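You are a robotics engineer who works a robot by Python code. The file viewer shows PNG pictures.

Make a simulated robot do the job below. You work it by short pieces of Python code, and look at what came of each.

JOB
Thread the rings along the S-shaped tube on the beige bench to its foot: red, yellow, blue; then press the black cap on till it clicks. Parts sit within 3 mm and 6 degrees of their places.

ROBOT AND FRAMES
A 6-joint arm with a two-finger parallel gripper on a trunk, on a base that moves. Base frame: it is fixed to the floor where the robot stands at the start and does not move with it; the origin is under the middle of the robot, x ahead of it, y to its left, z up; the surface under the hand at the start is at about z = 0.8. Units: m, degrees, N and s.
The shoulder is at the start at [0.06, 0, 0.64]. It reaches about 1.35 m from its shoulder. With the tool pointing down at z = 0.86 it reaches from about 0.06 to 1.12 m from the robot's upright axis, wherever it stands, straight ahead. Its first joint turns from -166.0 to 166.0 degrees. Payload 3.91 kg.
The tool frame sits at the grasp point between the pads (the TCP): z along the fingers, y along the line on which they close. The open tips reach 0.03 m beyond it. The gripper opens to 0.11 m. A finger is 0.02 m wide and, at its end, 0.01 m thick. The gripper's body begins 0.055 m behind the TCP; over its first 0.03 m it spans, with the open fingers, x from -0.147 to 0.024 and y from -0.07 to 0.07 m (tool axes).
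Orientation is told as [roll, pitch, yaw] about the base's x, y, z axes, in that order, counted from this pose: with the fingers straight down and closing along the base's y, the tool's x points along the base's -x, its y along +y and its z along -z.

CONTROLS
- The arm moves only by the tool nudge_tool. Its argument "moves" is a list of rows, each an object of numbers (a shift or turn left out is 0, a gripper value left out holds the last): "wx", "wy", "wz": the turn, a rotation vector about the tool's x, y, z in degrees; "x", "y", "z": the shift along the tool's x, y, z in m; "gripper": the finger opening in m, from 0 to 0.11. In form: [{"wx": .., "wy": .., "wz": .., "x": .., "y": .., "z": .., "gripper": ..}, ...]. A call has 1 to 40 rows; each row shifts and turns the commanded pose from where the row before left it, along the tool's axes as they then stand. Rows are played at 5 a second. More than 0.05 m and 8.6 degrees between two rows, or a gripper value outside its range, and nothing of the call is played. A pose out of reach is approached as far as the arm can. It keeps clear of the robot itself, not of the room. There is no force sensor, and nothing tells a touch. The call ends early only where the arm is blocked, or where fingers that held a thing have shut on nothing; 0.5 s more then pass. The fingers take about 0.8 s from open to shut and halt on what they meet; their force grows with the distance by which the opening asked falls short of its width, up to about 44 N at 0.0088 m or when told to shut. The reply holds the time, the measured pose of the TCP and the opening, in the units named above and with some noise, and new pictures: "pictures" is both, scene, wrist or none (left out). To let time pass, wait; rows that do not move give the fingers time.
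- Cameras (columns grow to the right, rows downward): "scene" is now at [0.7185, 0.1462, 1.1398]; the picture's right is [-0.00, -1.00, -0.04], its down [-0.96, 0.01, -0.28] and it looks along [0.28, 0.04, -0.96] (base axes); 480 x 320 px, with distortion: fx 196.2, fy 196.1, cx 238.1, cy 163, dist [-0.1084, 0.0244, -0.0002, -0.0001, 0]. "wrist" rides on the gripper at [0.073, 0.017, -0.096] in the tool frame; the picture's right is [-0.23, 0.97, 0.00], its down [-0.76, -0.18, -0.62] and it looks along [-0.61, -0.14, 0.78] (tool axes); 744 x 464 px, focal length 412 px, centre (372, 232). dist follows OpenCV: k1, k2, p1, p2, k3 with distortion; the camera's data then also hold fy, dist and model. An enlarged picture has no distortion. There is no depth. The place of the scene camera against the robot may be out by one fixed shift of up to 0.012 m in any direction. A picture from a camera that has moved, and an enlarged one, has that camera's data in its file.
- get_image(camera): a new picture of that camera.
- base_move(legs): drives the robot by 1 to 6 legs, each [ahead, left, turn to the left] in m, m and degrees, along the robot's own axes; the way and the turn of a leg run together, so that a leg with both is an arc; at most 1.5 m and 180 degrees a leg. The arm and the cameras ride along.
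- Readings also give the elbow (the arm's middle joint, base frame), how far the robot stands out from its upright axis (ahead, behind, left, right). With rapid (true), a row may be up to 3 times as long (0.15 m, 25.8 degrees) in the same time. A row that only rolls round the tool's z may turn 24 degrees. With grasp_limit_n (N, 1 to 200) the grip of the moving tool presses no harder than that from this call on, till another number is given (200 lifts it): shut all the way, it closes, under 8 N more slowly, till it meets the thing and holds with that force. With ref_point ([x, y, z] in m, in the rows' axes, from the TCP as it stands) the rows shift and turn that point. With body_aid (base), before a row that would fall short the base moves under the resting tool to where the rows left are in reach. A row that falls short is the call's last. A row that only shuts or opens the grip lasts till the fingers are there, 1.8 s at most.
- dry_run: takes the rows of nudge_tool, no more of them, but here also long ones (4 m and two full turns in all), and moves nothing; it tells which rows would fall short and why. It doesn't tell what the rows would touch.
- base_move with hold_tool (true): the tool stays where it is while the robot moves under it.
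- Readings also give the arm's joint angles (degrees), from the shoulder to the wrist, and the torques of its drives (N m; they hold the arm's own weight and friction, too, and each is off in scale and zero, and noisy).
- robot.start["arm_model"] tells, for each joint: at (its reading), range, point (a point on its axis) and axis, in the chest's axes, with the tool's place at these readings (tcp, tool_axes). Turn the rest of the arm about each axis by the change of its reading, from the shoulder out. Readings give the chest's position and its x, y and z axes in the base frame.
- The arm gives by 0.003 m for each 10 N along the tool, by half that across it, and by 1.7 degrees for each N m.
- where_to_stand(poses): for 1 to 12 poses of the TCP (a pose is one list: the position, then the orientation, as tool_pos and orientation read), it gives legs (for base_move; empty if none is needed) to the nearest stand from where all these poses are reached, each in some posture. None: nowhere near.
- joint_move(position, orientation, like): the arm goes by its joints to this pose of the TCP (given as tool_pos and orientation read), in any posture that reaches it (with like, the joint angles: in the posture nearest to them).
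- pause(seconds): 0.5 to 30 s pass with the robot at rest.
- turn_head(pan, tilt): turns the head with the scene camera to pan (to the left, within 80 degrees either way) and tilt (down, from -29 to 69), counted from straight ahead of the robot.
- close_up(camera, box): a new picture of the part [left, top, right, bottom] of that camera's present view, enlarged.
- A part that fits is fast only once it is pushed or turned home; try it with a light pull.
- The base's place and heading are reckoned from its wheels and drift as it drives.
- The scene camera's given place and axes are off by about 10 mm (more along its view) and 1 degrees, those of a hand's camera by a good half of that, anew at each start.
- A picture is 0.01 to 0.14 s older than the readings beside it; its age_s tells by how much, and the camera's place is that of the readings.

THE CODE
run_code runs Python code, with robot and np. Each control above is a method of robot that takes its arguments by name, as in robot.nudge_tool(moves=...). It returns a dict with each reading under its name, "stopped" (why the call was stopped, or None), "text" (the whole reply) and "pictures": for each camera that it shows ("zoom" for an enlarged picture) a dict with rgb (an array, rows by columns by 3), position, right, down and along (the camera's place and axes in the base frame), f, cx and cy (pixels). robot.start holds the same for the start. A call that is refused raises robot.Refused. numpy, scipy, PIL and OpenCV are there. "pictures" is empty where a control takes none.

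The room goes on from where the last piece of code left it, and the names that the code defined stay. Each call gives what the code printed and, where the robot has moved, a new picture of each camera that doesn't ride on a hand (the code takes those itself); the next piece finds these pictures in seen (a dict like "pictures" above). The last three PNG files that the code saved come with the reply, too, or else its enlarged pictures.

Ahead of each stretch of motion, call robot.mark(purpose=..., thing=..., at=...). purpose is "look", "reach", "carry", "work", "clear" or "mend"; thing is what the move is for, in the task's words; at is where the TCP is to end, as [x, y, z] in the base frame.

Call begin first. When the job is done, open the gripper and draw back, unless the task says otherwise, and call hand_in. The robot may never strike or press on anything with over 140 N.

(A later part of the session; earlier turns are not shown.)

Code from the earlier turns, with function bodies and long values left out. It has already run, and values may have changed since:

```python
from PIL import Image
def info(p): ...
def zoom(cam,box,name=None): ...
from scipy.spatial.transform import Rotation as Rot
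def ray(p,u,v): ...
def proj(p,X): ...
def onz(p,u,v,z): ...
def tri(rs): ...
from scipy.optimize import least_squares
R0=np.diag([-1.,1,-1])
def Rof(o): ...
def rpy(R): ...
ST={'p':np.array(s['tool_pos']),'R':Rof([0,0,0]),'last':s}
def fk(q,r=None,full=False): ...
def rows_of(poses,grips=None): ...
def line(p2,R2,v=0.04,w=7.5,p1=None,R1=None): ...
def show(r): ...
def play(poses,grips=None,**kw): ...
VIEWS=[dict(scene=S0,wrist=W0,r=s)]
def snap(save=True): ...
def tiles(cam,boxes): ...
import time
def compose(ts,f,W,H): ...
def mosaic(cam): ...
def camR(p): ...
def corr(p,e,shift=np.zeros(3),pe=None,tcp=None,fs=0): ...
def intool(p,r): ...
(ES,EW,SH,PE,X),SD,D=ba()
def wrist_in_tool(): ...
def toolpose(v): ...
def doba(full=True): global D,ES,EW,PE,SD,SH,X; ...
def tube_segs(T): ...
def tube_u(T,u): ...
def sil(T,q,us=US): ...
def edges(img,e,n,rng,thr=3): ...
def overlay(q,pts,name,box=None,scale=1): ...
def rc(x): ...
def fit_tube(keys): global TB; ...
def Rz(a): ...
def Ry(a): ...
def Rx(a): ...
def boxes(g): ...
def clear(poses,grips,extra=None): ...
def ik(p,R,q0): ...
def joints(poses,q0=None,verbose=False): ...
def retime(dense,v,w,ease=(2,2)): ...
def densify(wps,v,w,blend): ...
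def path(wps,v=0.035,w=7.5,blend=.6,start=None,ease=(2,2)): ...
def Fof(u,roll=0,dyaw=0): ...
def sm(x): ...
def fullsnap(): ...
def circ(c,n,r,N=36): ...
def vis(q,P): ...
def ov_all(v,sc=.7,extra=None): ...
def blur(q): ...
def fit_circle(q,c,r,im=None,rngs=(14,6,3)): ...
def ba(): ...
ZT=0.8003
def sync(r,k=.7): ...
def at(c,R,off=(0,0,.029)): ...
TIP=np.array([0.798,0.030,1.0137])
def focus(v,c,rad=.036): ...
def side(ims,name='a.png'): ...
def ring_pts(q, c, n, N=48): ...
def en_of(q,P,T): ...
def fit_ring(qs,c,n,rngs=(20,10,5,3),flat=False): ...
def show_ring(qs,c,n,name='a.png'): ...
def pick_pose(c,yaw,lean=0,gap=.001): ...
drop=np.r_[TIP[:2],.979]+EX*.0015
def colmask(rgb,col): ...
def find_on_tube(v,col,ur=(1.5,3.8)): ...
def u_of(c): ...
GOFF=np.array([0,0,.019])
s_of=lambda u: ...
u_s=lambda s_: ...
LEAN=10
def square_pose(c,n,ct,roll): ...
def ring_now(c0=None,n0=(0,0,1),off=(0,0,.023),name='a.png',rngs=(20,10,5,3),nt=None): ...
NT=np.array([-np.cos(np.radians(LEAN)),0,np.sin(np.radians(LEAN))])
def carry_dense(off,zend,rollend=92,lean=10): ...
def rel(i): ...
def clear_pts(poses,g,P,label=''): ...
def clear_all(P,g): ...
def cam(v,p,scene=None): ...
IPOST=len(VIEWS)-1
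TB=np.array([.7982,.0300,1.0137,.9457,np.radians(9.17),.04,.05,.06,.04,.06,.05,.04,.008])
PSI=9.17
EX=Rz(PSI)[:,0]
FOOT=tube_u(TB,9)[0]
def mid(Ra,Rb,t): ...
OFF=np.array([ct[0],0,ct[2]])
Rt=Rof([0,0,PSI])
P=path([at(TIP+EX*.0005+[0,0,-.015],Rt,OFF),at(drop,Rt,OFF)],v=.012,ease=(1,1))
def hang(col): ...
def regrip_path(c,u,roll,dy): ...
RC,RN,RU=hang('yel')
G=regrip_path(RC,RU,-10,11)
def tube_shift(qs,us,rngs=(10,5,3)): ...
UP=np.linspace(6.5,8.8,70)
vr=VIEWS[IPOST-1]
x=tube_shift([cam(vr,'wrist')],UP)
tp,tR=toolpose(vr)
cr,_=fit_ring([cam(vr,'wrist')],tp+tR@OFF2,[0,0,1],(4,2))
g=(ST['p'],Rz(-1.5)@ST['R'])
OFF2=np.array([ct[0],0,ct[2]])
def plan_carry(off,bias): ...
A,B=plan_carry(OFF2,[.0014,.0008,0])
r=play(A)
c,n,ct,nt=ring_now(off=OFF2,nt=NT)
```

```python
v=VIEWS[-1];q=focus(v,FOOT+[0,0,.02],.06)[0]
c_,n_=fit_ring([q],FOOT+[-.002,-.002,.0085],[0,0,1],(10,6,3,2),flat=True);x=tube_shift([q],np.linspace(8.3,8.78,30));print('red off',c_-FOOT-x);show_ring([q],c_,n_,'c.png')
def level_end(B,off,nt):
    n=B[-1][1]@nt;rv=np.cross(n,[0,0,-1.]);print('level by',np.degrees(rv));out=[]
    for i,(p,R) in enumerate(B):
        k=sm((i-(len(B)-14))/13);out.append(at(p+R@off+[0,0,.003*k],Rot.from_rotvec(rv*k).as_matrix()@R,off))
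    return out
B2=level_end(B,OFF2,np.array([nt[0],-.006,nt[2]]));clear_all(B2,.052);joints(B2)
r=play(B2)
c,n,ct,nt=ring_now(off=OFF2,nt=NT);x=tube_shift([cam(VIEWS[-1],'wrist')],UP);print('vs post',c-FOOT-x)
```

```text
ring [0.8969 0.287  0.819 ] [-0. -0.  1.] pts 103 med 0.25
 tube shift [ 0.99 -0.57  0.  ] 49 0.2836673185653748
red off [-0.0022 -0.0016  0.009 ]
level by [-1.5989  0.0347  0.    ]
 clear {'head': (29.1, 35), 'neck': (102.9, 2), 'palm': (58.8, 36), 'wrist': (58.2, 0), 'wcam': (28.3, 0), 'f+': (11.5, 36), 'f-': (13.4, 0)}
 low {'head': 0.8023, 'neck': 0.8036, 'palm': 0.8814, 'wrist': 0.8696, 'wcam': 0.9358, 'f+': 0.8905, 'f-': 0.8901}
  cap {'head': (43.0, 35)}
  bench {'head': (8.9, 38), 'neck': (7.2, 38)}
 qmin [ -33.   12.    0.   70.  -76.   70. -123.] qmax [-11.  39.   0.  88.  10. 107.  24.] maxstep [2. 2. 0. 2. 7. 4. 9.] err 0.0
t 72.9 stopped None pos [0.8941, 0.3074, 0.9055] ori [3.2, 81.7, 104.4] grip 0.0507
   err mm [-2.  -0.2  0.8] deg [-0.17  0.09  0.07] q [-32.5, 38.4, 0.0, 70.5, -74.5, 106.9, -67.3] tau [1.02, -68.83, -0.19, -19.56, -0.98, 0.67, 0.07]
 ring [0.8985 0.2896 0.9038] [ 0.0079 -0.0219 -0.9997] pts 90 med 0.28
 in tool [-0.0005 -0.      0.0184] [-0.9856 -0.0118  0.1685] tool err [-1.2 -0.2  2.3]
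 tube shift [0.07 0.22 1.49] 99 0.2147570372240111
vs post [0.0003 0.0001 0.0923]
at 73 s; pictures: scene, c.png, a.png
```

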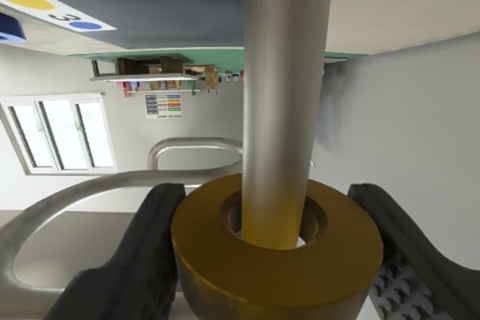

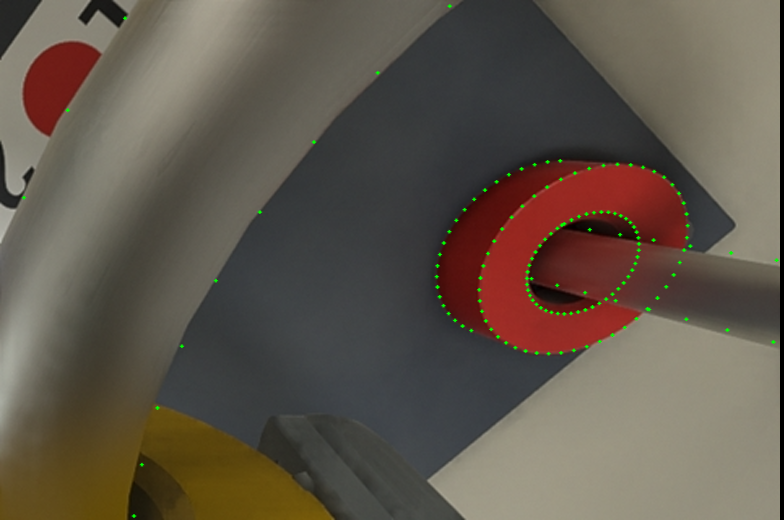

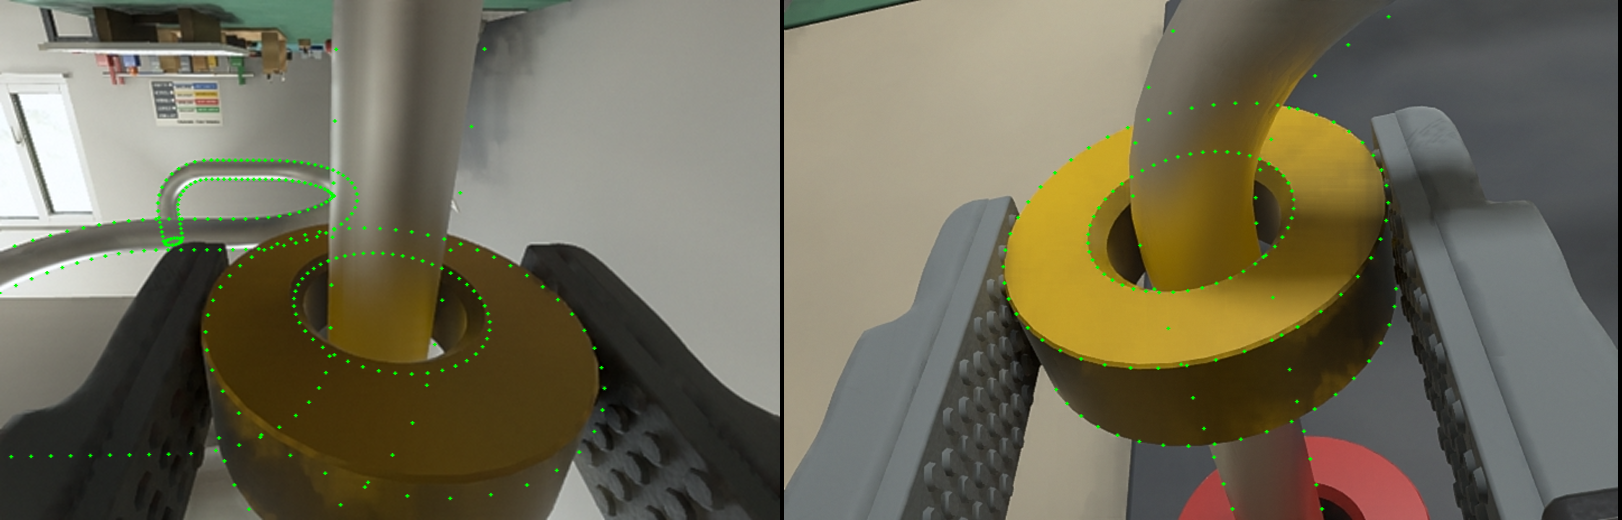

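```python
robot.mark(purpose='clear',thing='yellow ring',at=[.88,.345,.92])
r=play([(ST['p'],ST['R'])],[.072]);time.sleep(.8)
def at_foot(k,name='a.png'):
    v=snap(False);c0=FOOT+[0,0,.0085+.016*k];q=focus(v,c0+[0,0,.012],.05)[-1];v['qs']=[q]
    x=tube_shift([cam(v,'wrist'),q],np.linspace(6.5,8.85-.17*(k+1),70))
    c,n=fit_ring([q],c0+x,[0,0,1],(25,15,8,4,2));print('vs post',c-FOOT-x);show_ring([q],c,n,name)
at_foot(1)
pp,Rp=pick_pose(X['blue'],-5,0,.001)
for yaw,lean in ((-5,4),(-3,4),(0,4),(90,0),(100,0),(110,0),(-75,0),(-85,0)):
    p_,R_=pick_pose(X['blue'],yaw,lean);print(yaw,lean);clear([(p_+[0,0,z],R_) for z in np.arange(0,.22,.02)],.072)
```

```text
t 73.4 stopped None pos [0.8941, 0.3083, 0.9058] ori [3.7, 81.6, 104.8] grip 0.0717
   err mm [-2.   0.7  1.1] deg [-0.09  0.18 -0.03] q [-32.5, 38.5, 0.0, 70.5, -74.5, 106.9, -67.3] tau [0.82, -68.63, 0.09, -19.61, -0.88, 0.67, 0.02]
 tube shift [ 0.62  0.37 -0.76] 157 0.26120718955977096
 ring [0.8988 0.2901 0.8336] [ 0.0015 -0.0098  1.    ] pts 77 med 0.18
vs post [0.     0.0005 0.0244]
-5 4
 clear {'head': (8.5, 0), 'neck': (15.9, 0), 'palm': (46.8, 3), 'wrist': (36.6, 0), 'wcam': (122.9, 1), 'f+': (62.8, 7), 'f-': (98.2, 10)}
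 low {'head': 0.8459, 'neck': 0.9267, 'palm': 0.8851, 'wrist': 0.9282, 'wcam': 0.9043, 'f+': 0.8013, 'f-': 0.8013}
-3 4
 clear {'head': (5.2, 0), 'neck': (12.4, 0), 'palm': (48.8, 3), 'wrist': (37.2, 0), 'wcam': (125.1, 1), 'f+': (64.1, 7), 'f-': (96.4, 10)}
 low {'head': 0.8459, 'neck': 0.9267, 'palm': 0.8851, 'wrist': 0.9282, 'wcam': 0.9043, 'f+': 0.8013, 'f-': 0.8013}
0 4
 clear {'head': (0.1, 0), 'neck': (7.6, 0), 'palm': (51.7, 3), 'wrist': (38.4, 0), 'wcam': (128.4, 1), 'f+': (66.3, 7), 'f-': (93.9, 10)}
 low {'head': 0.8459, 'neck': 0.9267, 'palm': 0.8851, 'wrist': 0.9282, 'wcam': 0.9043, 'f+': 0.8013, 'f-': 0.8013}
90 0
 clear {'head': (19.6, 0), 'neck': (22.6, 0), 'palm': (38.6, 3), 'wrist': (29.6, 0), 'wcam': (81.4, 3), 'f+': (127.2, 7), 'f-': (60.5, 3)}
 low {'head': 0.8409, 'neck': 0.9263, 'palm': 0.8863, 'wrist': 0.9313, 'wcam': 0.9105, 'f+': 0.8013, 'f-': 0.8013}
100 0
 clear {'head': (37.0, 0), 'neck': (40.0, 0), 'palm': (32.5, 0), 'wrist': (32.3, 0), 'wcam': (71.0, 4), 'f+': (131.6, 7), 'f-': (55.3, 3)}
 low {'head': 0.8409, 'neck': 0.9263, 'palm': 0.8863, 'wrist': 0.9313, 'wcam': 0.9105, 'f+': 0.8013, 'f-': 0.8013}
110 0
 clear {'head': (49.9, 5), 'neck': (52.9, 0), 'palm': (29.9, 0), 'wrist': (38.4, 0), 'wcam': (57.5, 5), 'f+': (135.2, 3), 'f-': (51.9, 3)}
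 low {'head': 0.8409, 'neck': 0.9263, 'palm': 0.8863, 'wrist': 0.9313, 'wcam': 0.9105, 'f+': 0.8013, 'f-': 0.8013}
-75 0
 clear {'head': (32.0, 5), 'neck': (39.0, 4), 'palm': (30.7, 3), 'wrist': (34.9, 0), 'wcam': (31.1, 1), 'f+': (53.3, 3), 'f-': (133.5, 7)}
 low {'head': 0.8409, 'neck': 0.9263, 'palm': 0.8863, 'wrist': 0.9313, 'wcam': 0.9105, 'f+': 0.8013, 'f-': 0.8013}
-85 0
 clear {'head': (48.0, 2), 'neck': (55.0, 0), 'palm': (35.1, 0), 'wrist': (30.4, 0), 'wcam': (14.3, 1), 'f+': (57.6, 3), 'f-': (129.5, 3)}
 low {'head': 0.8409, 'neck': 0.9263, 'palm': 0.8863, 'wrist': 0.9313, 'wcam': 0.9105, 'f+': 0.8013, 'f-': 0.8013}
at 73 s; pictures: scene, a.png
```

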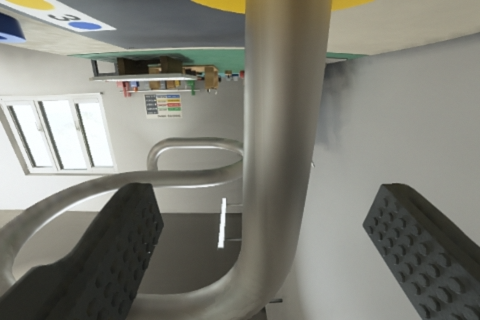

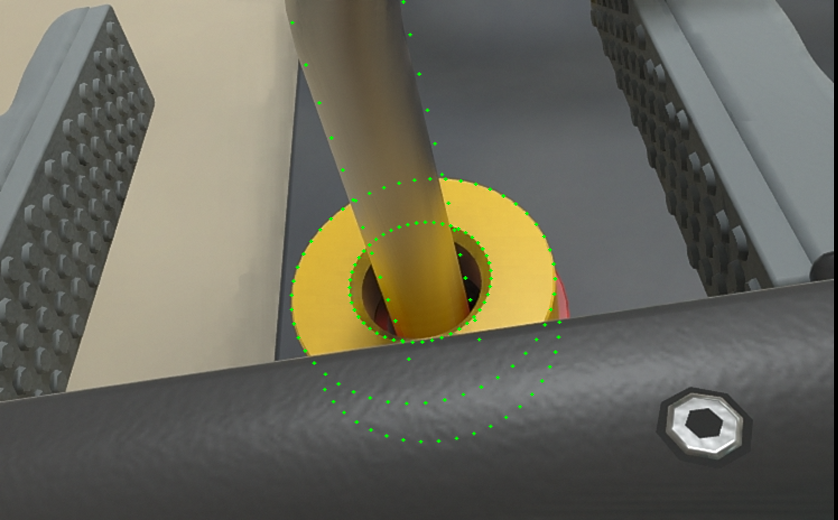

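```python
pp,Rp=pick_pose(X['blue']+[.0015,.0003,0],98,0,.0008)
p0,Ra=ST['p'],ST['R']
P=path([(p0+[-.014,.036,.014],mid(Ra,Rp,.07)),(np.array([.735,.325,.91]),mid(Ra,Rp,.5)),(np.array([.672,.22,.89]),mid(Ra,Rp,.8)),(pp+[-.004,.012,.045],Rp),(pp+[0,0,.022],Rp),(pp,Rp)],v=[.02,.035,.035,.035,.02,.012],w=8)
print(len(P));clear_all(P,.072);joints(P);print(robot.dry_run(moves=rows_of(P))['text'])
clear_pts(P,.072,circ(X['blue'],[0,0,1],.026),'blue');STK=np.concatenate([circ(FOOT+[0,0,z],[0,0,1],.029) for z in(.016,.032,.049)]);clear_pts(P,.072,STK,'stack')
```

```text
18
 clear {'head': (32.3, 15), 'neck': (35.3, 15), 'palm': (5.0, 10), 'wrist': (29.9, 15), 'wcam': (70.6, 9), 'f+': (22.2, 1), 'f-': (19.1, 3)}
 low {'head': 0.8065, 'neck': 0.8076, 'palm': 0.8861, 'wrist': 0.8735, 'wcam': 0.9103, 'f+': 0.8011, 'f-': 0.8011}
  cap {'head': (46.0, 0)}
  bench {'head': (15.2, 0), 'neck': (15.6, 0), 'f+': (0.8, 17), 'f-': (0.8, 17)}
 qmin [-35.   6.   0.  68. -74.  65. -89.] qmax [ -9.  39.   0. 107.   0. 107. -60.] maxstep [5. 4. 0. 5. 7. 5. 6.] err 0.0
every row is in reach
  blue {'head': (39.2, 17), 'f+': (8.5, 16), 'f-': (11.6, 17)}
  stack {'head': (15.6, 0), 'f+': (34.1, 0), 'f-': (33.8, 0)}
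at 73 s; pictures: scene
```

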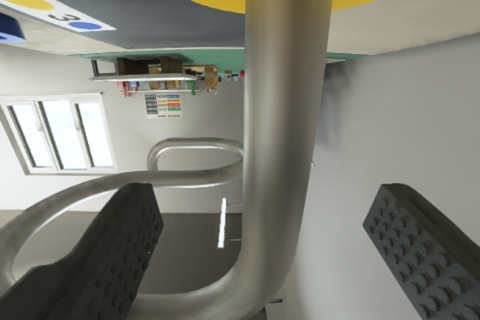

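```python
P=path([(p0+[-.014,.036,.014],mid(Ra,Rp,.07)),(np.array([.725,.33,.905]),mid(Ra,Rp,.5)),(np.array([.640,.215,.885]),mid(Ra,Rp,.8)),(pp+[-.012,.012,.045],Rp),(pp+[0,0,.024],Rp),(pp,Rp)],v=[.02,.035,.035,.035,.018,.012],w=8)
print(len(P));clear_all(P,.072);joints(P);t=robot.dry_run(moves=rows_of(P))['text'];assert t.startswith('every')
clear_pts(P,.072,circ(X['blue'],[0,0,1],.026),'blue')
def minclear(P,g):
    TP=np.array([tube_u(TB,u)[0] for u in np.linspace(0,9,300)]);m=9
    for p,R in P:
        L=(TP-p)@R
        for n,(c,A,h) in boxes(g).items(): m=min(m,np.linalg.norm(np.maximum(np.abs((L-c)@A)-h,0),axis=1).min()-.008)
    return m
assert minclear(P,.072)>.018
robot.mark(purpose='reach',thing='blue ring',at=pp.tolist())
r=play(P)
c,n,ct,nt=ring_now()
```

```text
19
 clear {'head': (32.3, 17), 'neck': (35.3, 17), 'palm': (25.3, 13), 'wrist': (30.0, 18), 'wcam': (73.1, 16), 'f+': (22.3, 1), 'f-': (20.7, 3)}
 low {'head': 0.8065, 'neck': 0.8076, 'palm': 0.8861, 'wrist': 0.8735, 'wcam': 0.9103, 'f+': 0.8011, 'f-': 0.8011}
  cap {'head': (46.0, 0)}
  bench {'head': (15.2, 0), 'neck': (15.6, 0), 'f+': (0.8, 18), 'f-': (0.8, 18)}
 qmin [-36.   4.   0.  68. -74.  65. -89.] qmax [ -9.  39.   0. 107.   0. 107. -59.] maxstep [5. 4. 0. 5. 7. 5. 6.] err 0.0
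  blue {'head': (39.2, 18), 'f+': (8.5, 17), 'f-': (11.5, 16)}
t 77.6 stopped None pos [0.6882, 0.1034, 0.8306] ori [0.3, -0.1, 98.2] grip 0.0717
   err mm [-1.6 -0.9 -0.5] deg [0.06 0.31 0.2 ] q [-9.3, 6.8, 0.0, 107.6, 0.2, 65.5, -89.0] tau [1.12, -36.26, -0.13, -19.44, 0.2, 0.01, 0.1]
 ring [0.689  0.1034 0.8083] [-0.0027  0.0001  1.    ] pts 117 med 0.26
 in tool [-0.0012 -0.0001  0.0233] [-0.0027  0.0042 -1.    ] tool err [-0.7 -2.1  0.5]
at 78 s; pictures: scene, a.png
```

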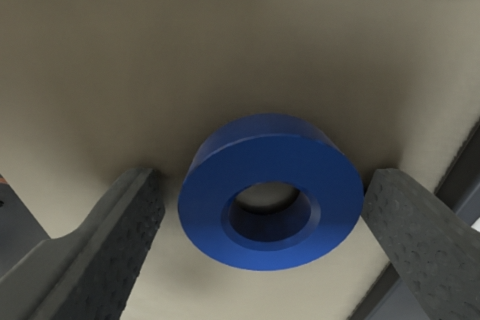

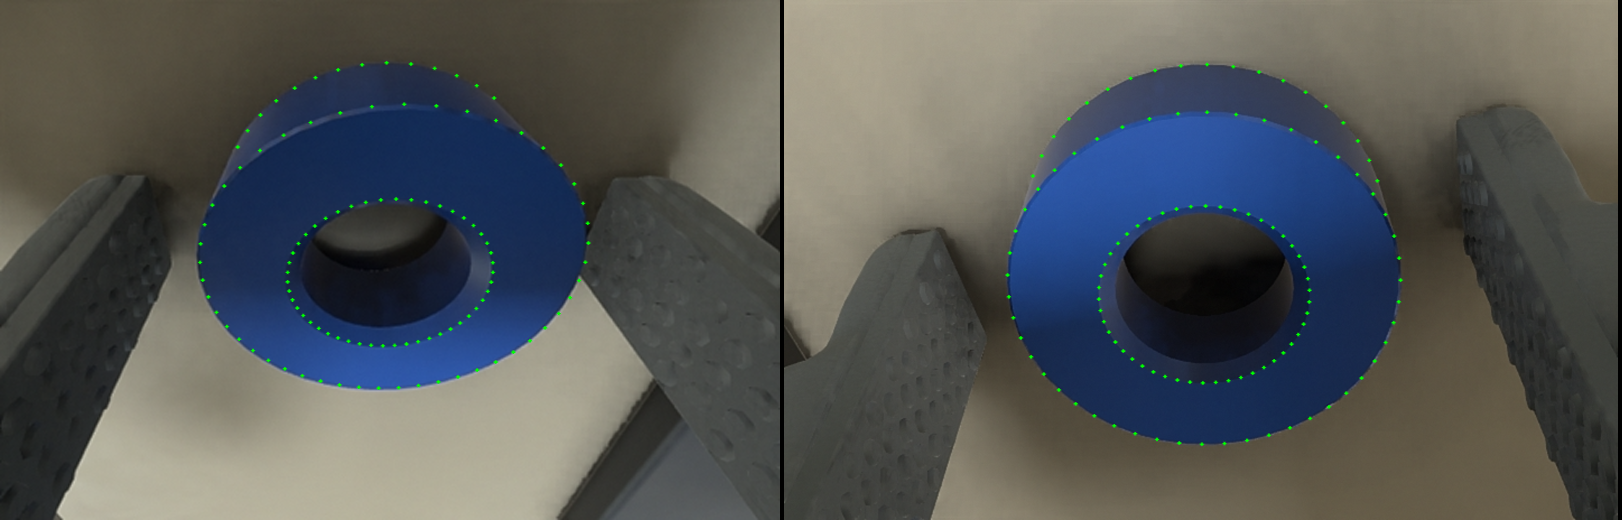

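```python
r=play([(ST['p'],ST['R'])],[.045])
c,n,ct,nt=ring_now(name='b.png')
assert .048<r['grip_width']<.053 and ct[2]<.0245
OFF=np.array([ct[0],0,ct[2]])
P=path([at([.686,.103,.935],Rof([0,0,96]),OFF),at([.715,.083,1.015],Rof([0,0,60]),OFF),at(TIP+[-.012,.008,.032],Rof([0,0,PSI+8]),OFF),at(TIP+[0,0,.017],Rt,OFF)],v=[.028,.03,.03,.012],w=8,blend=.8)
print(len(P));clear(P,.052);joints(P);assert minclear(P,.052)>.017
robot.mark(purpose='carry',thing='blue ring',at=at(drop,Rt,OFF)[0].tolist())
r=play(P)
c,n,ct,nt=ring_now();print('vs tip',c-TIP)
if not r['stopped'] and np.linalg.norm((c-TIP)[:2])<.003 and abs(ct[2]-OFF[2])<.001:
    P=path([at(TIP+EX*.0005+[0,0,-.015],Rt,OFF),at(drop,Rt,OFF)],v=.012,ease=(1,1))
    r=play(P);assert not r['stopped'] and abs(r['tool_pos'][2]-ST['p'][2])<.004
    c,n,ct,nt=ring_now(name='b.png');assert abs(ct[2]-OFF[2])<.002
    r=play([(ST['p'],ST['R'])],[.070])
    RC,RN,RU=hang('blue')
```

```text
t 78.1 stopped None pos [0.6881, 0.1035, 0.8306] ori [0.3, -0.1, 98.2] grip 0.0504
   err mm [-1.7 -0.8 -0.5] deg [0.06 0.31 0.2 ] q [-9.3, 6.8, 0.0, 107.6, 0.1, 65.5, -89.0] tau [1.01, -35.39, 0.45, -19.1, 0.36, 0.06, 0.05]
 ring [0.6888 0.1035 0.8084] [-0.0018  0.0012  1.    ] pts 116 med 0.3
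 in tool [-0.0011 -0.      0.0231] [-0.0033  0.0036 -1.    ] tool err [-0.9 -2.   0.5]
18
 clear {'head': (32.4, 0), 'neck': (35.4, 0), 'palm': (32.6, 0), 'wrist': (30.2, 0), 'wcam': (73.3, 1), 'f+': (20.7, 17), 'f-': (11.9, 12)}
 low {'head': 0.8496, 'neck': 0.935, 'palm': 0.895, 'wrist': 0.94, 'wcam': 0.9192, 'f+': 0.81, 'f-': 0.81}
 qmin [ -9.   4.   0.  75.  -0.  66. -88.] qmax [ -2.  14.   0. 107.  -0.  92.  -7.] maxstep [1. 1. 0. 3. 0. 3. 7.] err 0.0
Traceback (most recent call last):
  File "code49", line 7, in <module>
    print(len(P));clear(P,.052);joints(P);assert minclear(P,.052)>.017
                                                 ^^^^^^^^^^^^^^^^^^^^^
AssertionError
at 78 s; pictures: scene, b.png
```

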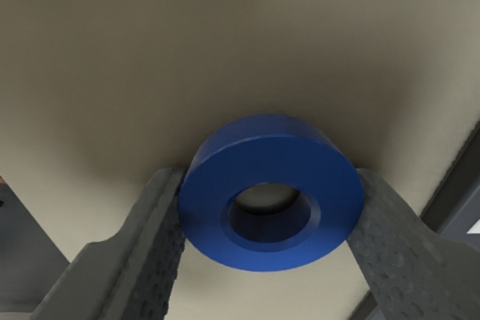

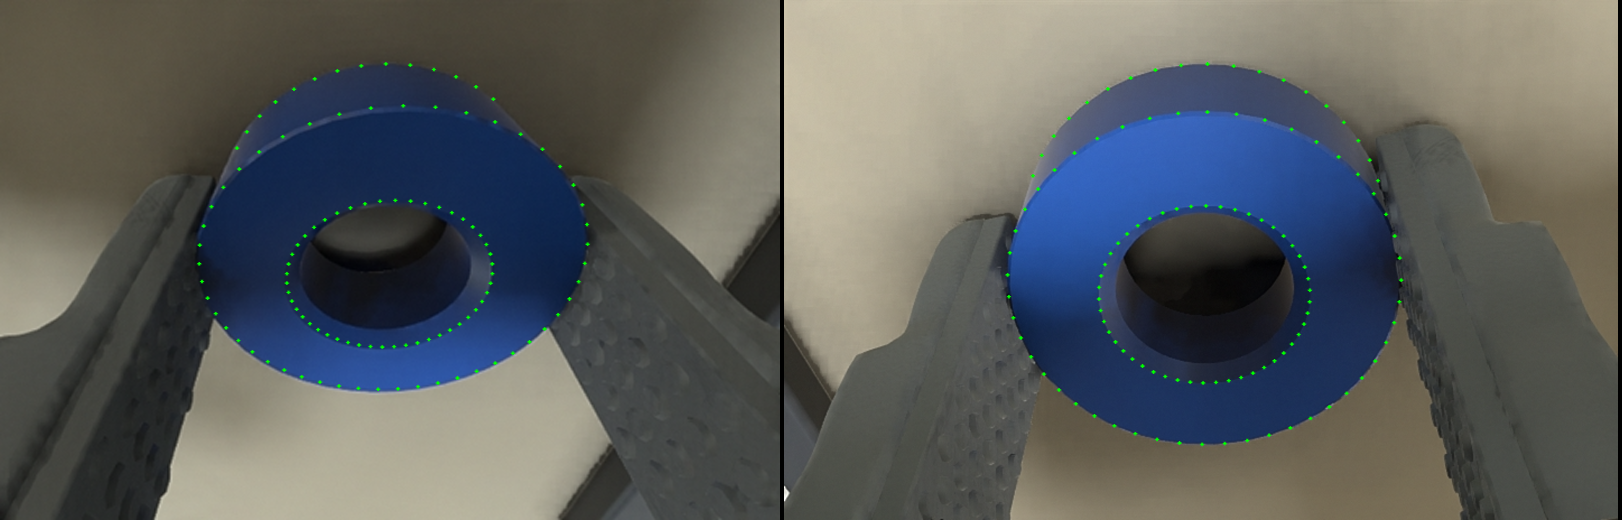

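```python
P=path([at([.686,.103,.935],Rof([0,0,96]),OFF),at([.715,.083,1.038],Rof([0,0,58]),OFF),at(TIP+[-.012,.008,.033],Rof([0,0,PSI+8]),OFF),at(TIP+[0,0,.017],Rt,OFF)],v=[.028,.03,.03,.012],w=8,blend=.8)
print(len(P));clear(P,.052);joints(P);assert minclear(P,.052)>.011
robot.mark(purpose='carry',thing='blue ring',at=at(drop,Rt,OFF)[0].tolist())
r=play(P)
c,n,ct,nt=ring_now();print('vs tip',c-TIP)
if not r['stopped'] and np.linalg.norm((c-TIP)[:2])<.003 and abs(ct[2]-OFF[2])<.001:
    P=path([at(TIP+EX*.0005+[0,0,-.015],Rt,OFF),at(drop,Rt,OFF)],v=.012,ease=(1,1))
    r=play(P);assert not r['stopped'] and abs(r['tool_pos'][2]-ST['p'][2])<.004
    c,n,ct,nt=ring_now(name='b.png');assert abs(ct[2]-OFF[2])<.002
    r=play([(ST['p'],ST['R'])],[.070])
    RC,RN,RU=hang('blue')
```

```text
18
 clear {'head': (32.4, 0), 'neck': (35.4, 0), 'palm': (32.6, 0), 'wrist': (30.2, 0), 'wcam': (73.3, 1), 'f+': (20.7, 17), 'f-': (20.7, 16)}
 low {'head': 0.8497, 'neck': 0.9351, 'palm': 0.8951, 'wrist': 0.9401, 'wcam': 0.9193, 'f+': 0.8101, 'f-': 0.8101}
 qmin [ -9.   4.   0.  75.  -0.  66. -88.] qmax [ -2.  14.   0. 107.  -0.  92.  -7.] maxstep [1. 1. 0. 3. 0. 3. 7.] err 0.0
t 82.0 stopped None pos [0.7958, 0.0289, 1.0533] ori [0.0, -0.1, 9.5] grip 0.0504
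   err mm [-1.1 -0.9 -0.5] deg [ 0.02 -0.1   0.33] q [-2.3, 13.6, 0.0, 75.2, 0.0, 90.8, -7.2] tau [1.31, -45.54, 0.07, -20.4, 0.24, 0.07, -0.06]
 ring [0.7972 0.0281 1.0305] [0.002  0.0039 1.    ] pts 94 med 0.27
 in tool [-0.0012 -0.      0.0232] [-0.0029  0.004  -1.    ] tool err [-0.8 -1.9 -0.2]
vs tip [-0.0008 -0.0019  0.0168]
t 83.8 stopped None pos [0.7979, 0.0284, 1.0028] ori [0.0, -0.1, 9.6] grip 0.0504
   err mm [-0.5 -1.7  0.7] deg [ 0.02 -0.1   0.43] q [-2.3, 13.5, 0.0, 80.8, 0.0, 85.3, -7.3] tau [1.05, -44.19, 0.02, -21.08, 0.23, -0.03, -0.03]
 ring [0.7997 0.0287 0.979 ] [0.021  0.0044 0.9998] pts 95 med 0.51
 in tool [-0.0011 -0.      0.0231] [-0.0251  0.0027 -0.9997] tool err [ 0.1 -1.6  0. ]
t 84.3 stopped None pos [0.7981, 0.0284, 1.0024] ori [-0.1, -0.2, 9.0] grip 0.0705
   err mm [-0.3 -1.7  0.3] deg [-0.07 -0.21 -0.17] q [-2.3, 13.5, 0.0, 80.8, 0.0, 85.4, -6.8] tau [0.87, -44.5, -0.19, -20.84, 0.11, 0.02, -0.02]
0.6625269978401728 3.0600000000000014
 ring [0.8946 0.0462 0.9418] [0.8989 0.4382 0.005 ] pts 85 med 0.3
3.0400333611342782 [ 0.0002  0.0001 -0.0039] [0.9859 0.167  0.005 ]
0.6633111630415244 3.0600000000000014
 ring [0.8946 0.0462 0.9418] [0.8993 0.4373 0.0047] pts 82 med 0.25
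3.0400333611342782 [ 0.0002  0.0001 -0.0039] [0.9861 0.166  0.0047]
at 85 s; pictures: scene, b.png, a.png
```

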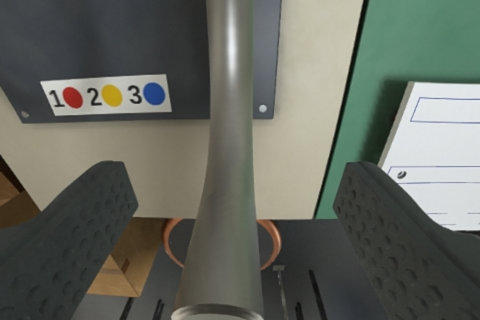

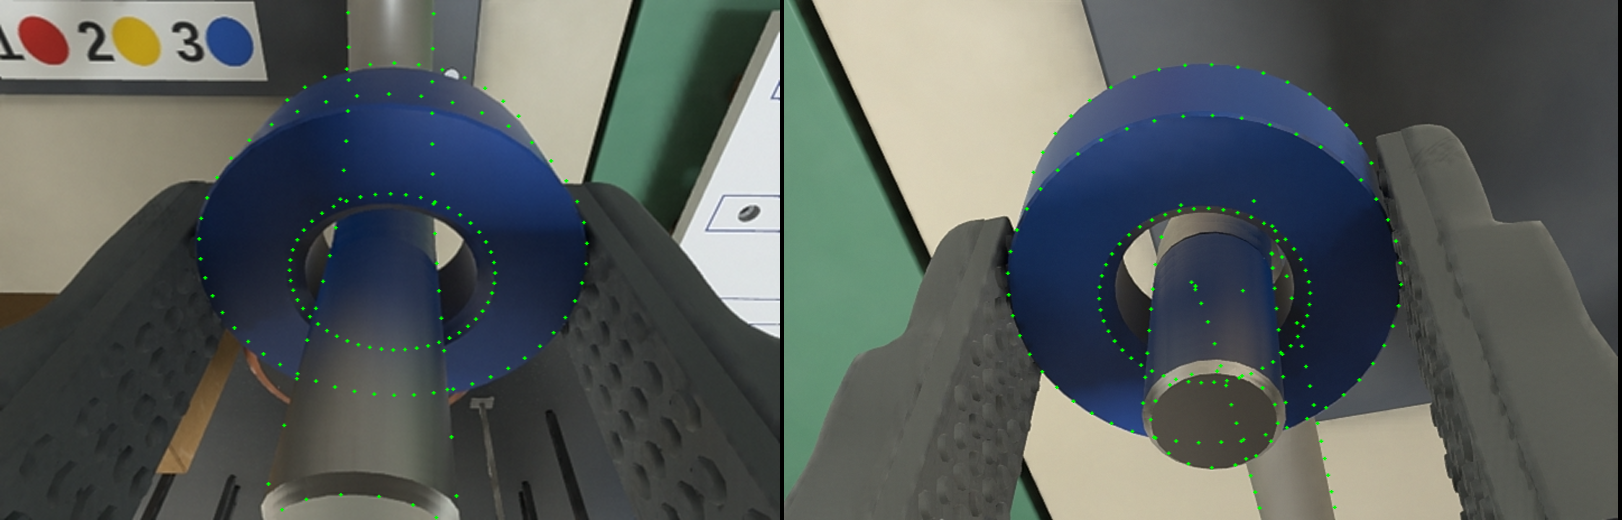

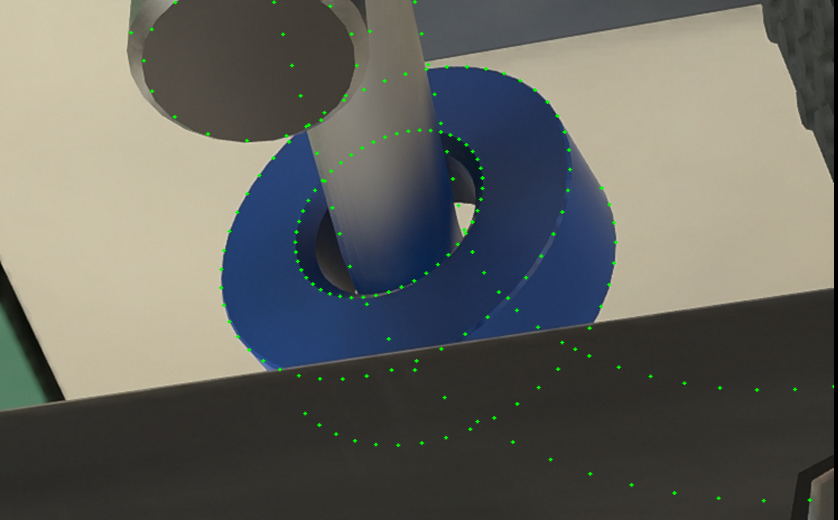

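```python
ST['p']=ST['p']+np.array([-.0005,-.0014,.0002])
G=regrip_path(RC,RU,-10,9.6);print(len(G));clear(G,.07);assert minclear(G,.07)>.005
robot.mark(purpose='reach',thing='blue ring',at=G[-1][0].tolist())
r=play(G)
c,n,ct,nt=ring_now(RC,RN,rngs=(30,20,10,5,3));sk=np.degrees(np.arcsin(nt[1]));print(u_of(c),sk)
if abs(sk)<3.5 and np.linalg.norm(ct-GOFF)<.003:
    r=play([(ST['p'],ST['R'])],[.045])
    c,n,ct,nt=ring_now(off=GOFF,nt=NT,name='b.png');print(u_of(c));assert .048<r['grip_width']<.053
    OFF2=np.array([ct[0],0,ct[2]]);A,B=plan_carry(OFF2,[.0008,.0002,0])
    robot.mark(purpose='carry',thing='blue ring',at=B[-1][0].tolist())
    r=play(A)
    c,n,ct,nt=ring_now(off=OFF2,nt=NT);print(u_of(c))
```

```text
9
 clear {'head': (29.3, 0), 'neck': (80.5, 8), 'palm': (43.5, 0), 'wrist': (45.1, 8), 'wcam': (15.0, 8), 'f+': (22.4, 8), 'f-': (26.9, 8)}
 low {'head': 0.973, 'neck': 1.0454, 'palm': 0.9973, 'wrist': 1.0391, 'wcam': 1.0185, 'f+': 0.9355, 'f-': 0.9205}
t 86.7 stopped None pos [0.8922, 0.0431, 0.9598] ori [10.4, -9.5, 24.4] grip 0.0705
   err mm [-0.8  1.3 -0.4] deg [0.08 0.42 0.22] q [0.3, 21.7, 0.0, 74.1, 13.6, 79.8, -27.4] tau [0.97, -53.86, 0.01, -20.8, 0.48, -0.09, 0.03]
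 ring [0.8944 0.045  0.9405] [ 0.9006  0.4346 -0.0094] pts 94 med 0.28
 in tool [ 0.0002 -0.0004  0.0201] [-0.9844 -0.0063  0.176 ] tool err [-0.1 -1.  -0. ]
(np.float64(3.0400333611342782), array([-0.0003, -0.001 , -0.0052])) -0.36258186954905863
t 88.1 stopped None pos [0.893, 0.0438, 0.96] ori [10.4, -9.8, 24.1] grip 0.0508
   err mm [-0.   2.  -0.2] deg [ 0.2   0.14 -0.08] q [0.3, 21.6, 0.0, 74.3, 13.8, 79.4, -27.5] tau [0.94, -53.18, 0.25, -20.88, 0.49, 0.01, 0.03]
 ring [0.8948 0.0477 0.9405] [ 0.9012  0.4334 -0.0065] pts 96 med 0.35
 in tool [ 0.0004 -0.      0.0192] [-0.9837 -0.0077  0.1798] tool err [ 0.6  1.7 -1. ]
(np.float64(3.0475396163469557), array([-0.0005,  0.0015, -0.0052]))
33 39
 clear {'head': (31.1, 17), 'neck': (83.0, 0), 'palm': (42.4, 28), 'wrist': (47.6, 0), 'wcam': (17.1, 0), 'f+': (12.4, 19), 'f-': (12.7, 28)}
 low {'head': 0.9744, 'neck': 1.0468, 'palm': 0.9987, 'wrist': 1.0405, 'wcam': 1.0198, 'f+': 0.933, 'f-': 0.9235}
 qmin [ -11.   16.    0.   60.    2.   80. -166.] qmax [  0.  31.   0.  81.  14.  97. -30.] maxstep [1. 2. 0. 2. 1. 2. 7.] err 0.0
 clear {'head': (31.1, 0), 'neck': (104.1, 2), 'palm': (58.9, 36), 'wrist': (59.4, 0), 'wcam': (29.3, 0), 'f+': (13.6, 31), 'f-': (13.8, 0)}
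 low {'head': 0.8029, 'neck': 0.8038, 'palm': 0.8806, 'wrist': 0.8697, 'wcam': 0.9363, 'f+': 0.8865, 'f-': 0.8865}
  cap {'head': (43.0, 35)}
  bench {'head': (9.6, 38), 'neck': (10.0, 38)}
 qmin [ -33.   12.    0.   70.  -75.   70. -123.] qmax [-11.  39.   0.  87.  10. 107.  24.] maxstep [2. 2. 0. 2. 7. 4. 9.] err 0.0
every row is in reach
t 95.8 stopped None pos [0.7849, 0.1669, 0.9644] ori [0.0, -10.1, 135.7] grip 0.0508
   err mm [-0.8  1.8  0.1] deg [0.07 0.07 0.23] q [-10.7, 16.2, 0.0, 81.4, 8.1, 87.9, -125.6] tau [0.99, -47.74, -0.07, -20.21, 0.46, 0.32, 0.07]
 ring [0.7834 0.1691 0.9449] [-0.7111  0.7031 -0.0076] pts 97 med 0.34
 in tool [ 0.0005 -0.      0.0191] [-0.9837 -0.0062  0.1796] tool err [-0.2  2.  -0.5]
(np.float64(5.254378648874061), array([ 0.0007, -0.0015, -0.0008]))
at 96 s; pictures: scene, b.png, a.png
```

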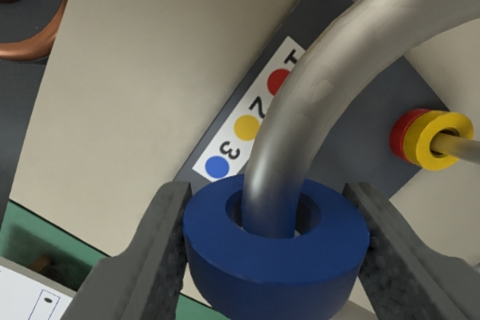

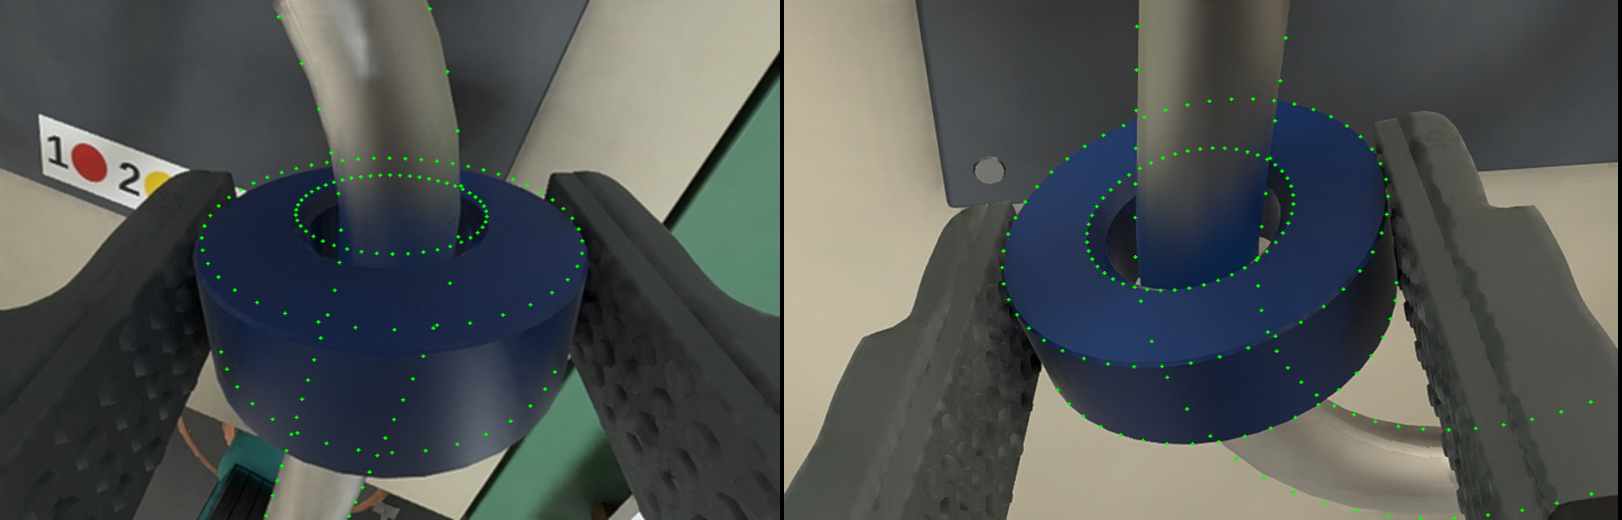

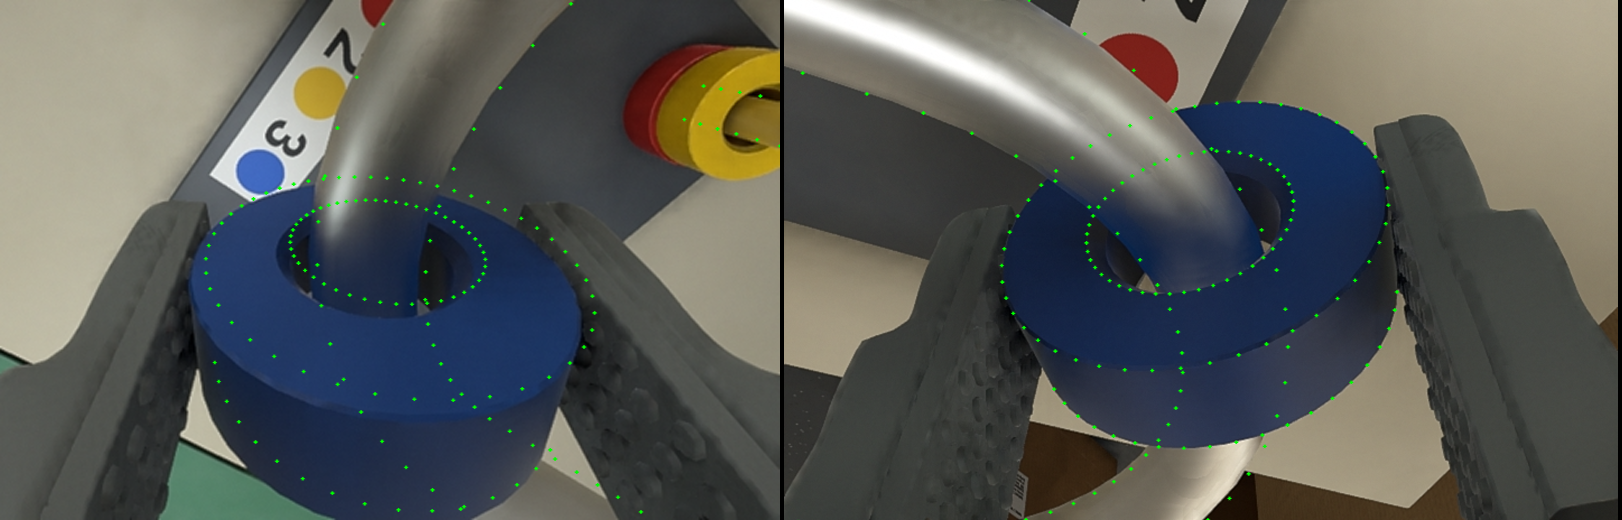

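```python
B2=level_end(B,OFF2,np.array([-.9855,-.006,.170]));B2=[(p+np.array([0,-.0010,0])*sm(i/6),R) for i,(p,R) in enumerate(B2)];clear_all(B2,.052);joints(B2);clear_pts(B2,.052,STK,'stack')
r=play(B2)
c,n,ct,nt=ring_now(off=OFF2,nt=NT,name='b.png');x=tube_shift([cam(VIEWS[-1],'wrist')],UP);e=c-FOOT-x;print('vs post',e)
if np.linalg.norm(e[:2])<.001 and not r['stopped']:
    robot.mark(purpose='clear',thing='blue ring',at=[.9,.345,.92])
    r=play([(ST['p'],ST['R'])],[.072]);time.sleep(.8);at_foot(2)
```

```text
level by [-0.2753  0.2961  0.    ]
 clear {'head': (30.0, 34), 'neck': (103.4, 35), 'palm': (57.8, 36), 'wrist': (59.4, 0), 'wcam': (29.3, 0), 'f+': (12.5, 36), 'f-': (13.8, 0)}
 low {'head': 0.8051, 'neck': 0.8061, 'palm': 0.8819, 'wrist': 0.8719, 'wcam': 0.9363, 'f+': 0.8897, 'f-': 0.8893}
  cap {'head': (44.4, 35)}
  bench {'head': (11.8, 38), 'neck': (10.2, 38)}
 qmin [ -33.   12.    0.   70.  -75.   70. -123.] qmax [-11.  39.   0.  87.  10. 107.  24.] maxstep [2. 2. 0. 2. 7. 4. 9.] err 0.0
  stack {'head': (9.1, 34), 'palm': (56.7, 38), 'f+': (30.8, 38), 'f-': (30.4, 38)}
t 104.0 stopped None pos [0.8937, 0.3107, 0.9034] ori [0.5, 80.3, 102.0] grip 0.0508
   err mm [-1.6  3.6 -1.1] deg [-0.03 -0.27  0.34] q [-32.6, 38.3, 0.0, 70.4, -73.4, 106.5, -66.7] tau [1.33, -68.51, 0.24, -19.77, -0.95, 0.65, 0.03]
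 ring [0.8986 0.291  0.9009] [ 0.006  -0.0113 -0.9999] pts 96 med 0.31
 in tool [0.0005 0.     0.0191] [-0.984  -0.0046  0.1779] tool err [-0.4  2.5 -1. ]
 tube shift [ 1.38  0.84 -0.53] 97 0.272440275219009
vs post [-0.001   0.0009  0.0914]
at 104 s; pictures: scene, b.png
```

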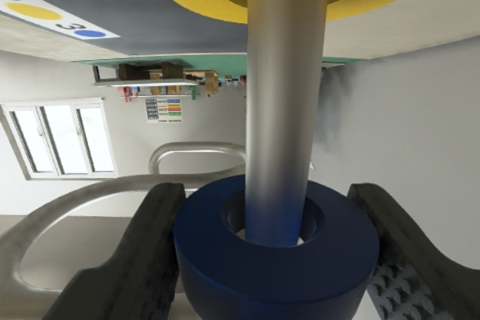

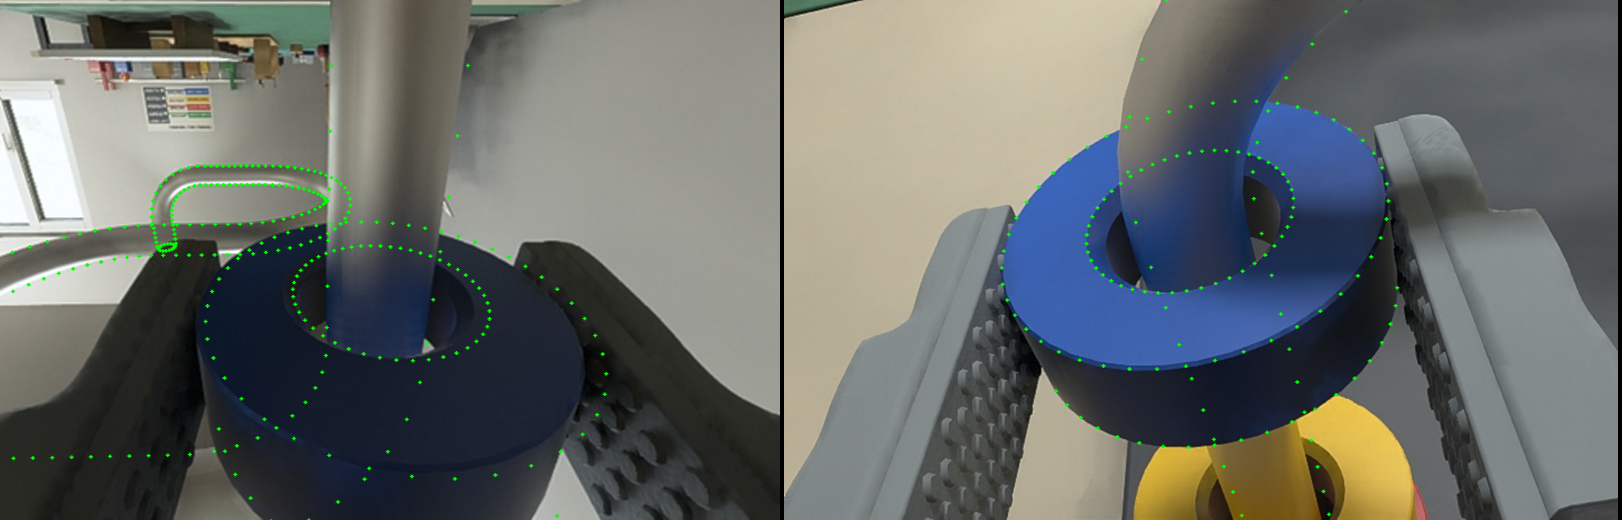

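```python
robot.mark(purpose='clear',thing='blue ring',at=[.9,.345,.92])
g=(ST['p']+np.array([.001,-.0009,0]),ST['R'])
r=play([g,g],[None,.072]);time.sleep(.8);at_foot(2)
v=VIEWS[-1];Image.fromarray(v['wrist']['rgb']).save('w.png')
```

```text
t 104.6 stopped None pos [0.896, 0.3089, 0.9038] ori [0.9, 80.5, 102.2] grip 0.0719
   err mm [-0.3  2.7 -0.7] deg [-0.24 -0.25  0.14] q [-32.5, 38.4, 0.0, 70.3, -73.5, 106.5, -66.9] tau [1.01, -68.41, 0.43, -19.25, -0.92, 0.6, 0.02]
 tube shift [ 0.23  0.6  -0.36] 161 0.28040935753214924
 ring [0.8995 0.2891 0.8497] [0.0034 0.0017 1.    ] pts 87 med 0.21
vs post [ 0.0011 -0.0008  0.0401]
at 105 s; pictures: scene, a.png, w.png
```

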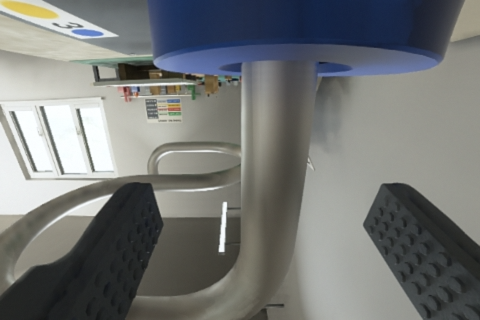

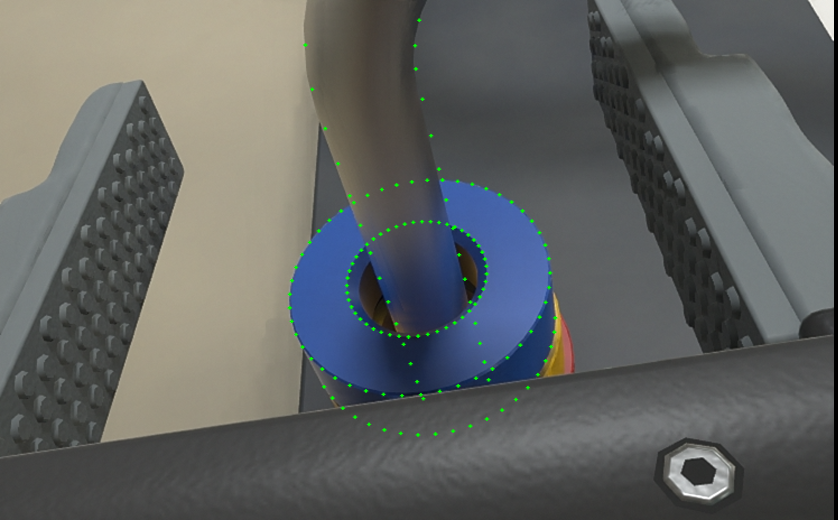

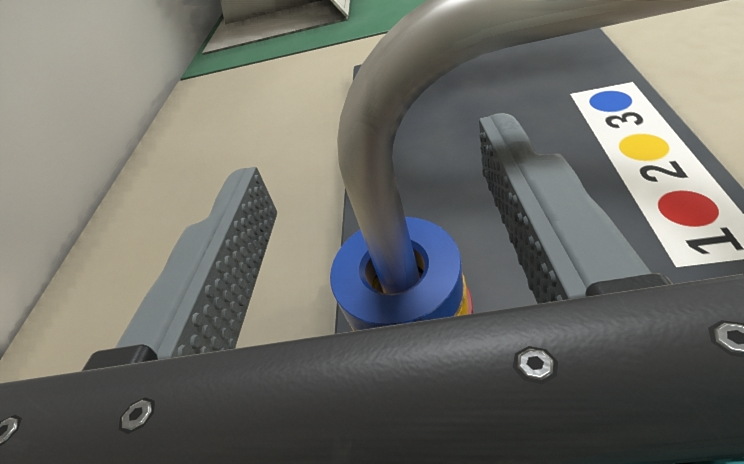

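```python
ST['p']=ST['p']+np.array([-.0003,.0016,-.0003])
CAP=onz(D[1,'sm'][0],374,708.5,ZT+.0005);print(CAP)
pp,Rp=pick_pose(CAP,92,0,.001)
p0,Ra=ST['p'],ST['R']
P=path([(p0+[0,.040,.016],mid(Ra,Rp,.1)),(np.array([.94,.365,.925]),mid(Ra,Rp,.55)),(pp+[0,0,.06],Rp)],v=[.02,.03,.03],w=8)
P2=path([(pp,Rp)],v=.016,start=P[-1])
print(len(P));clear_all(P+P2,.072);joints(P+P2);clear_pts(P+P2,.072,STK,'stack');t=robot.dry_run(moves=rows_of(P+P2))['text'];print(t)
assert t.startswith('every') and minclear(P+P2,.072)>.015
robot.mark(purpose='reach',thing='black cap',at=pp.tolist())
r=play(P,[None]*5+[.054]*(len(P)-5))
v=snap(False);VC=v
qc=focus(v,CAP+[0,0,.011],.025);qk=focus(v,FOOT+[0,0,.03],.065)
side([overlay(q,np.r_[vis(q,circ(CAP,[0,0,1],.015)),vis(q,circ(CAP+[0,0,.02],[0,0,1],.015))],None,None,520/q['rgb'].shape[0]) for q in qc],'a.png')
side([overlay(q,[],None,None,640/q['rgb'].shape[0]) for q in qk],'b.png')
```

```text
[0.9834 0.366  0.8008]
13
 clear {'head': (38.3, 0), 'neck': (81.3, 18), 'palm': (44.8, 16), 'wrist': (36.3, 18), 'wcam': (25.8, 18), 'f+': (20.1, 1), 'f-': (30.6, 0)}
 low {'head': 0.81, 'neck': 0.8108, 'palm': 0.8863, 'wrist': 0.8764, 'wcam': 0.9105, 'f+': 0.8013, 'f-': 0.8013}
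  cap {'head': (38.7, 18), 'f+': (24.0, 18), 'f-': (18.0, 16)}
  bench {'head': (18.8, 0), 'neck': (20.1, 0), 'f+': (1.0, 18), 'f-': (1.0, 18)}
 qmin [-34.  39.   0.  44. -72.  85. -70.] qmax [-22.  44.   0.  69.   0. 107. -68.] maxstep [2. 1. 0. 4. 8. 3. 1.] err 0.0
  stack {'head': (17.7, 0), 'palm': (36.2, 18), 'wcam': (51.7, 18), 'f+': (32.6, 0), 'f-': (33.4, 0)}
every row is in reach
t 107.8 stopped None pos [0.983, 0.3665, 0.8919] ori [0.1, 0.1, 92.1] grip 0.0539
   err mm [-0.4  0.5  0.6] deg [-0.1  0.1  0.1] q [-21.7, 43.5, 0.0, 44.5, 0.0, 91.7, -70.4] tau [1.31, -72.95, -0.04, -19.44, 0.08, -0.21, -0.01]
at 108 s; pictures: scene, a.png, b.png
```

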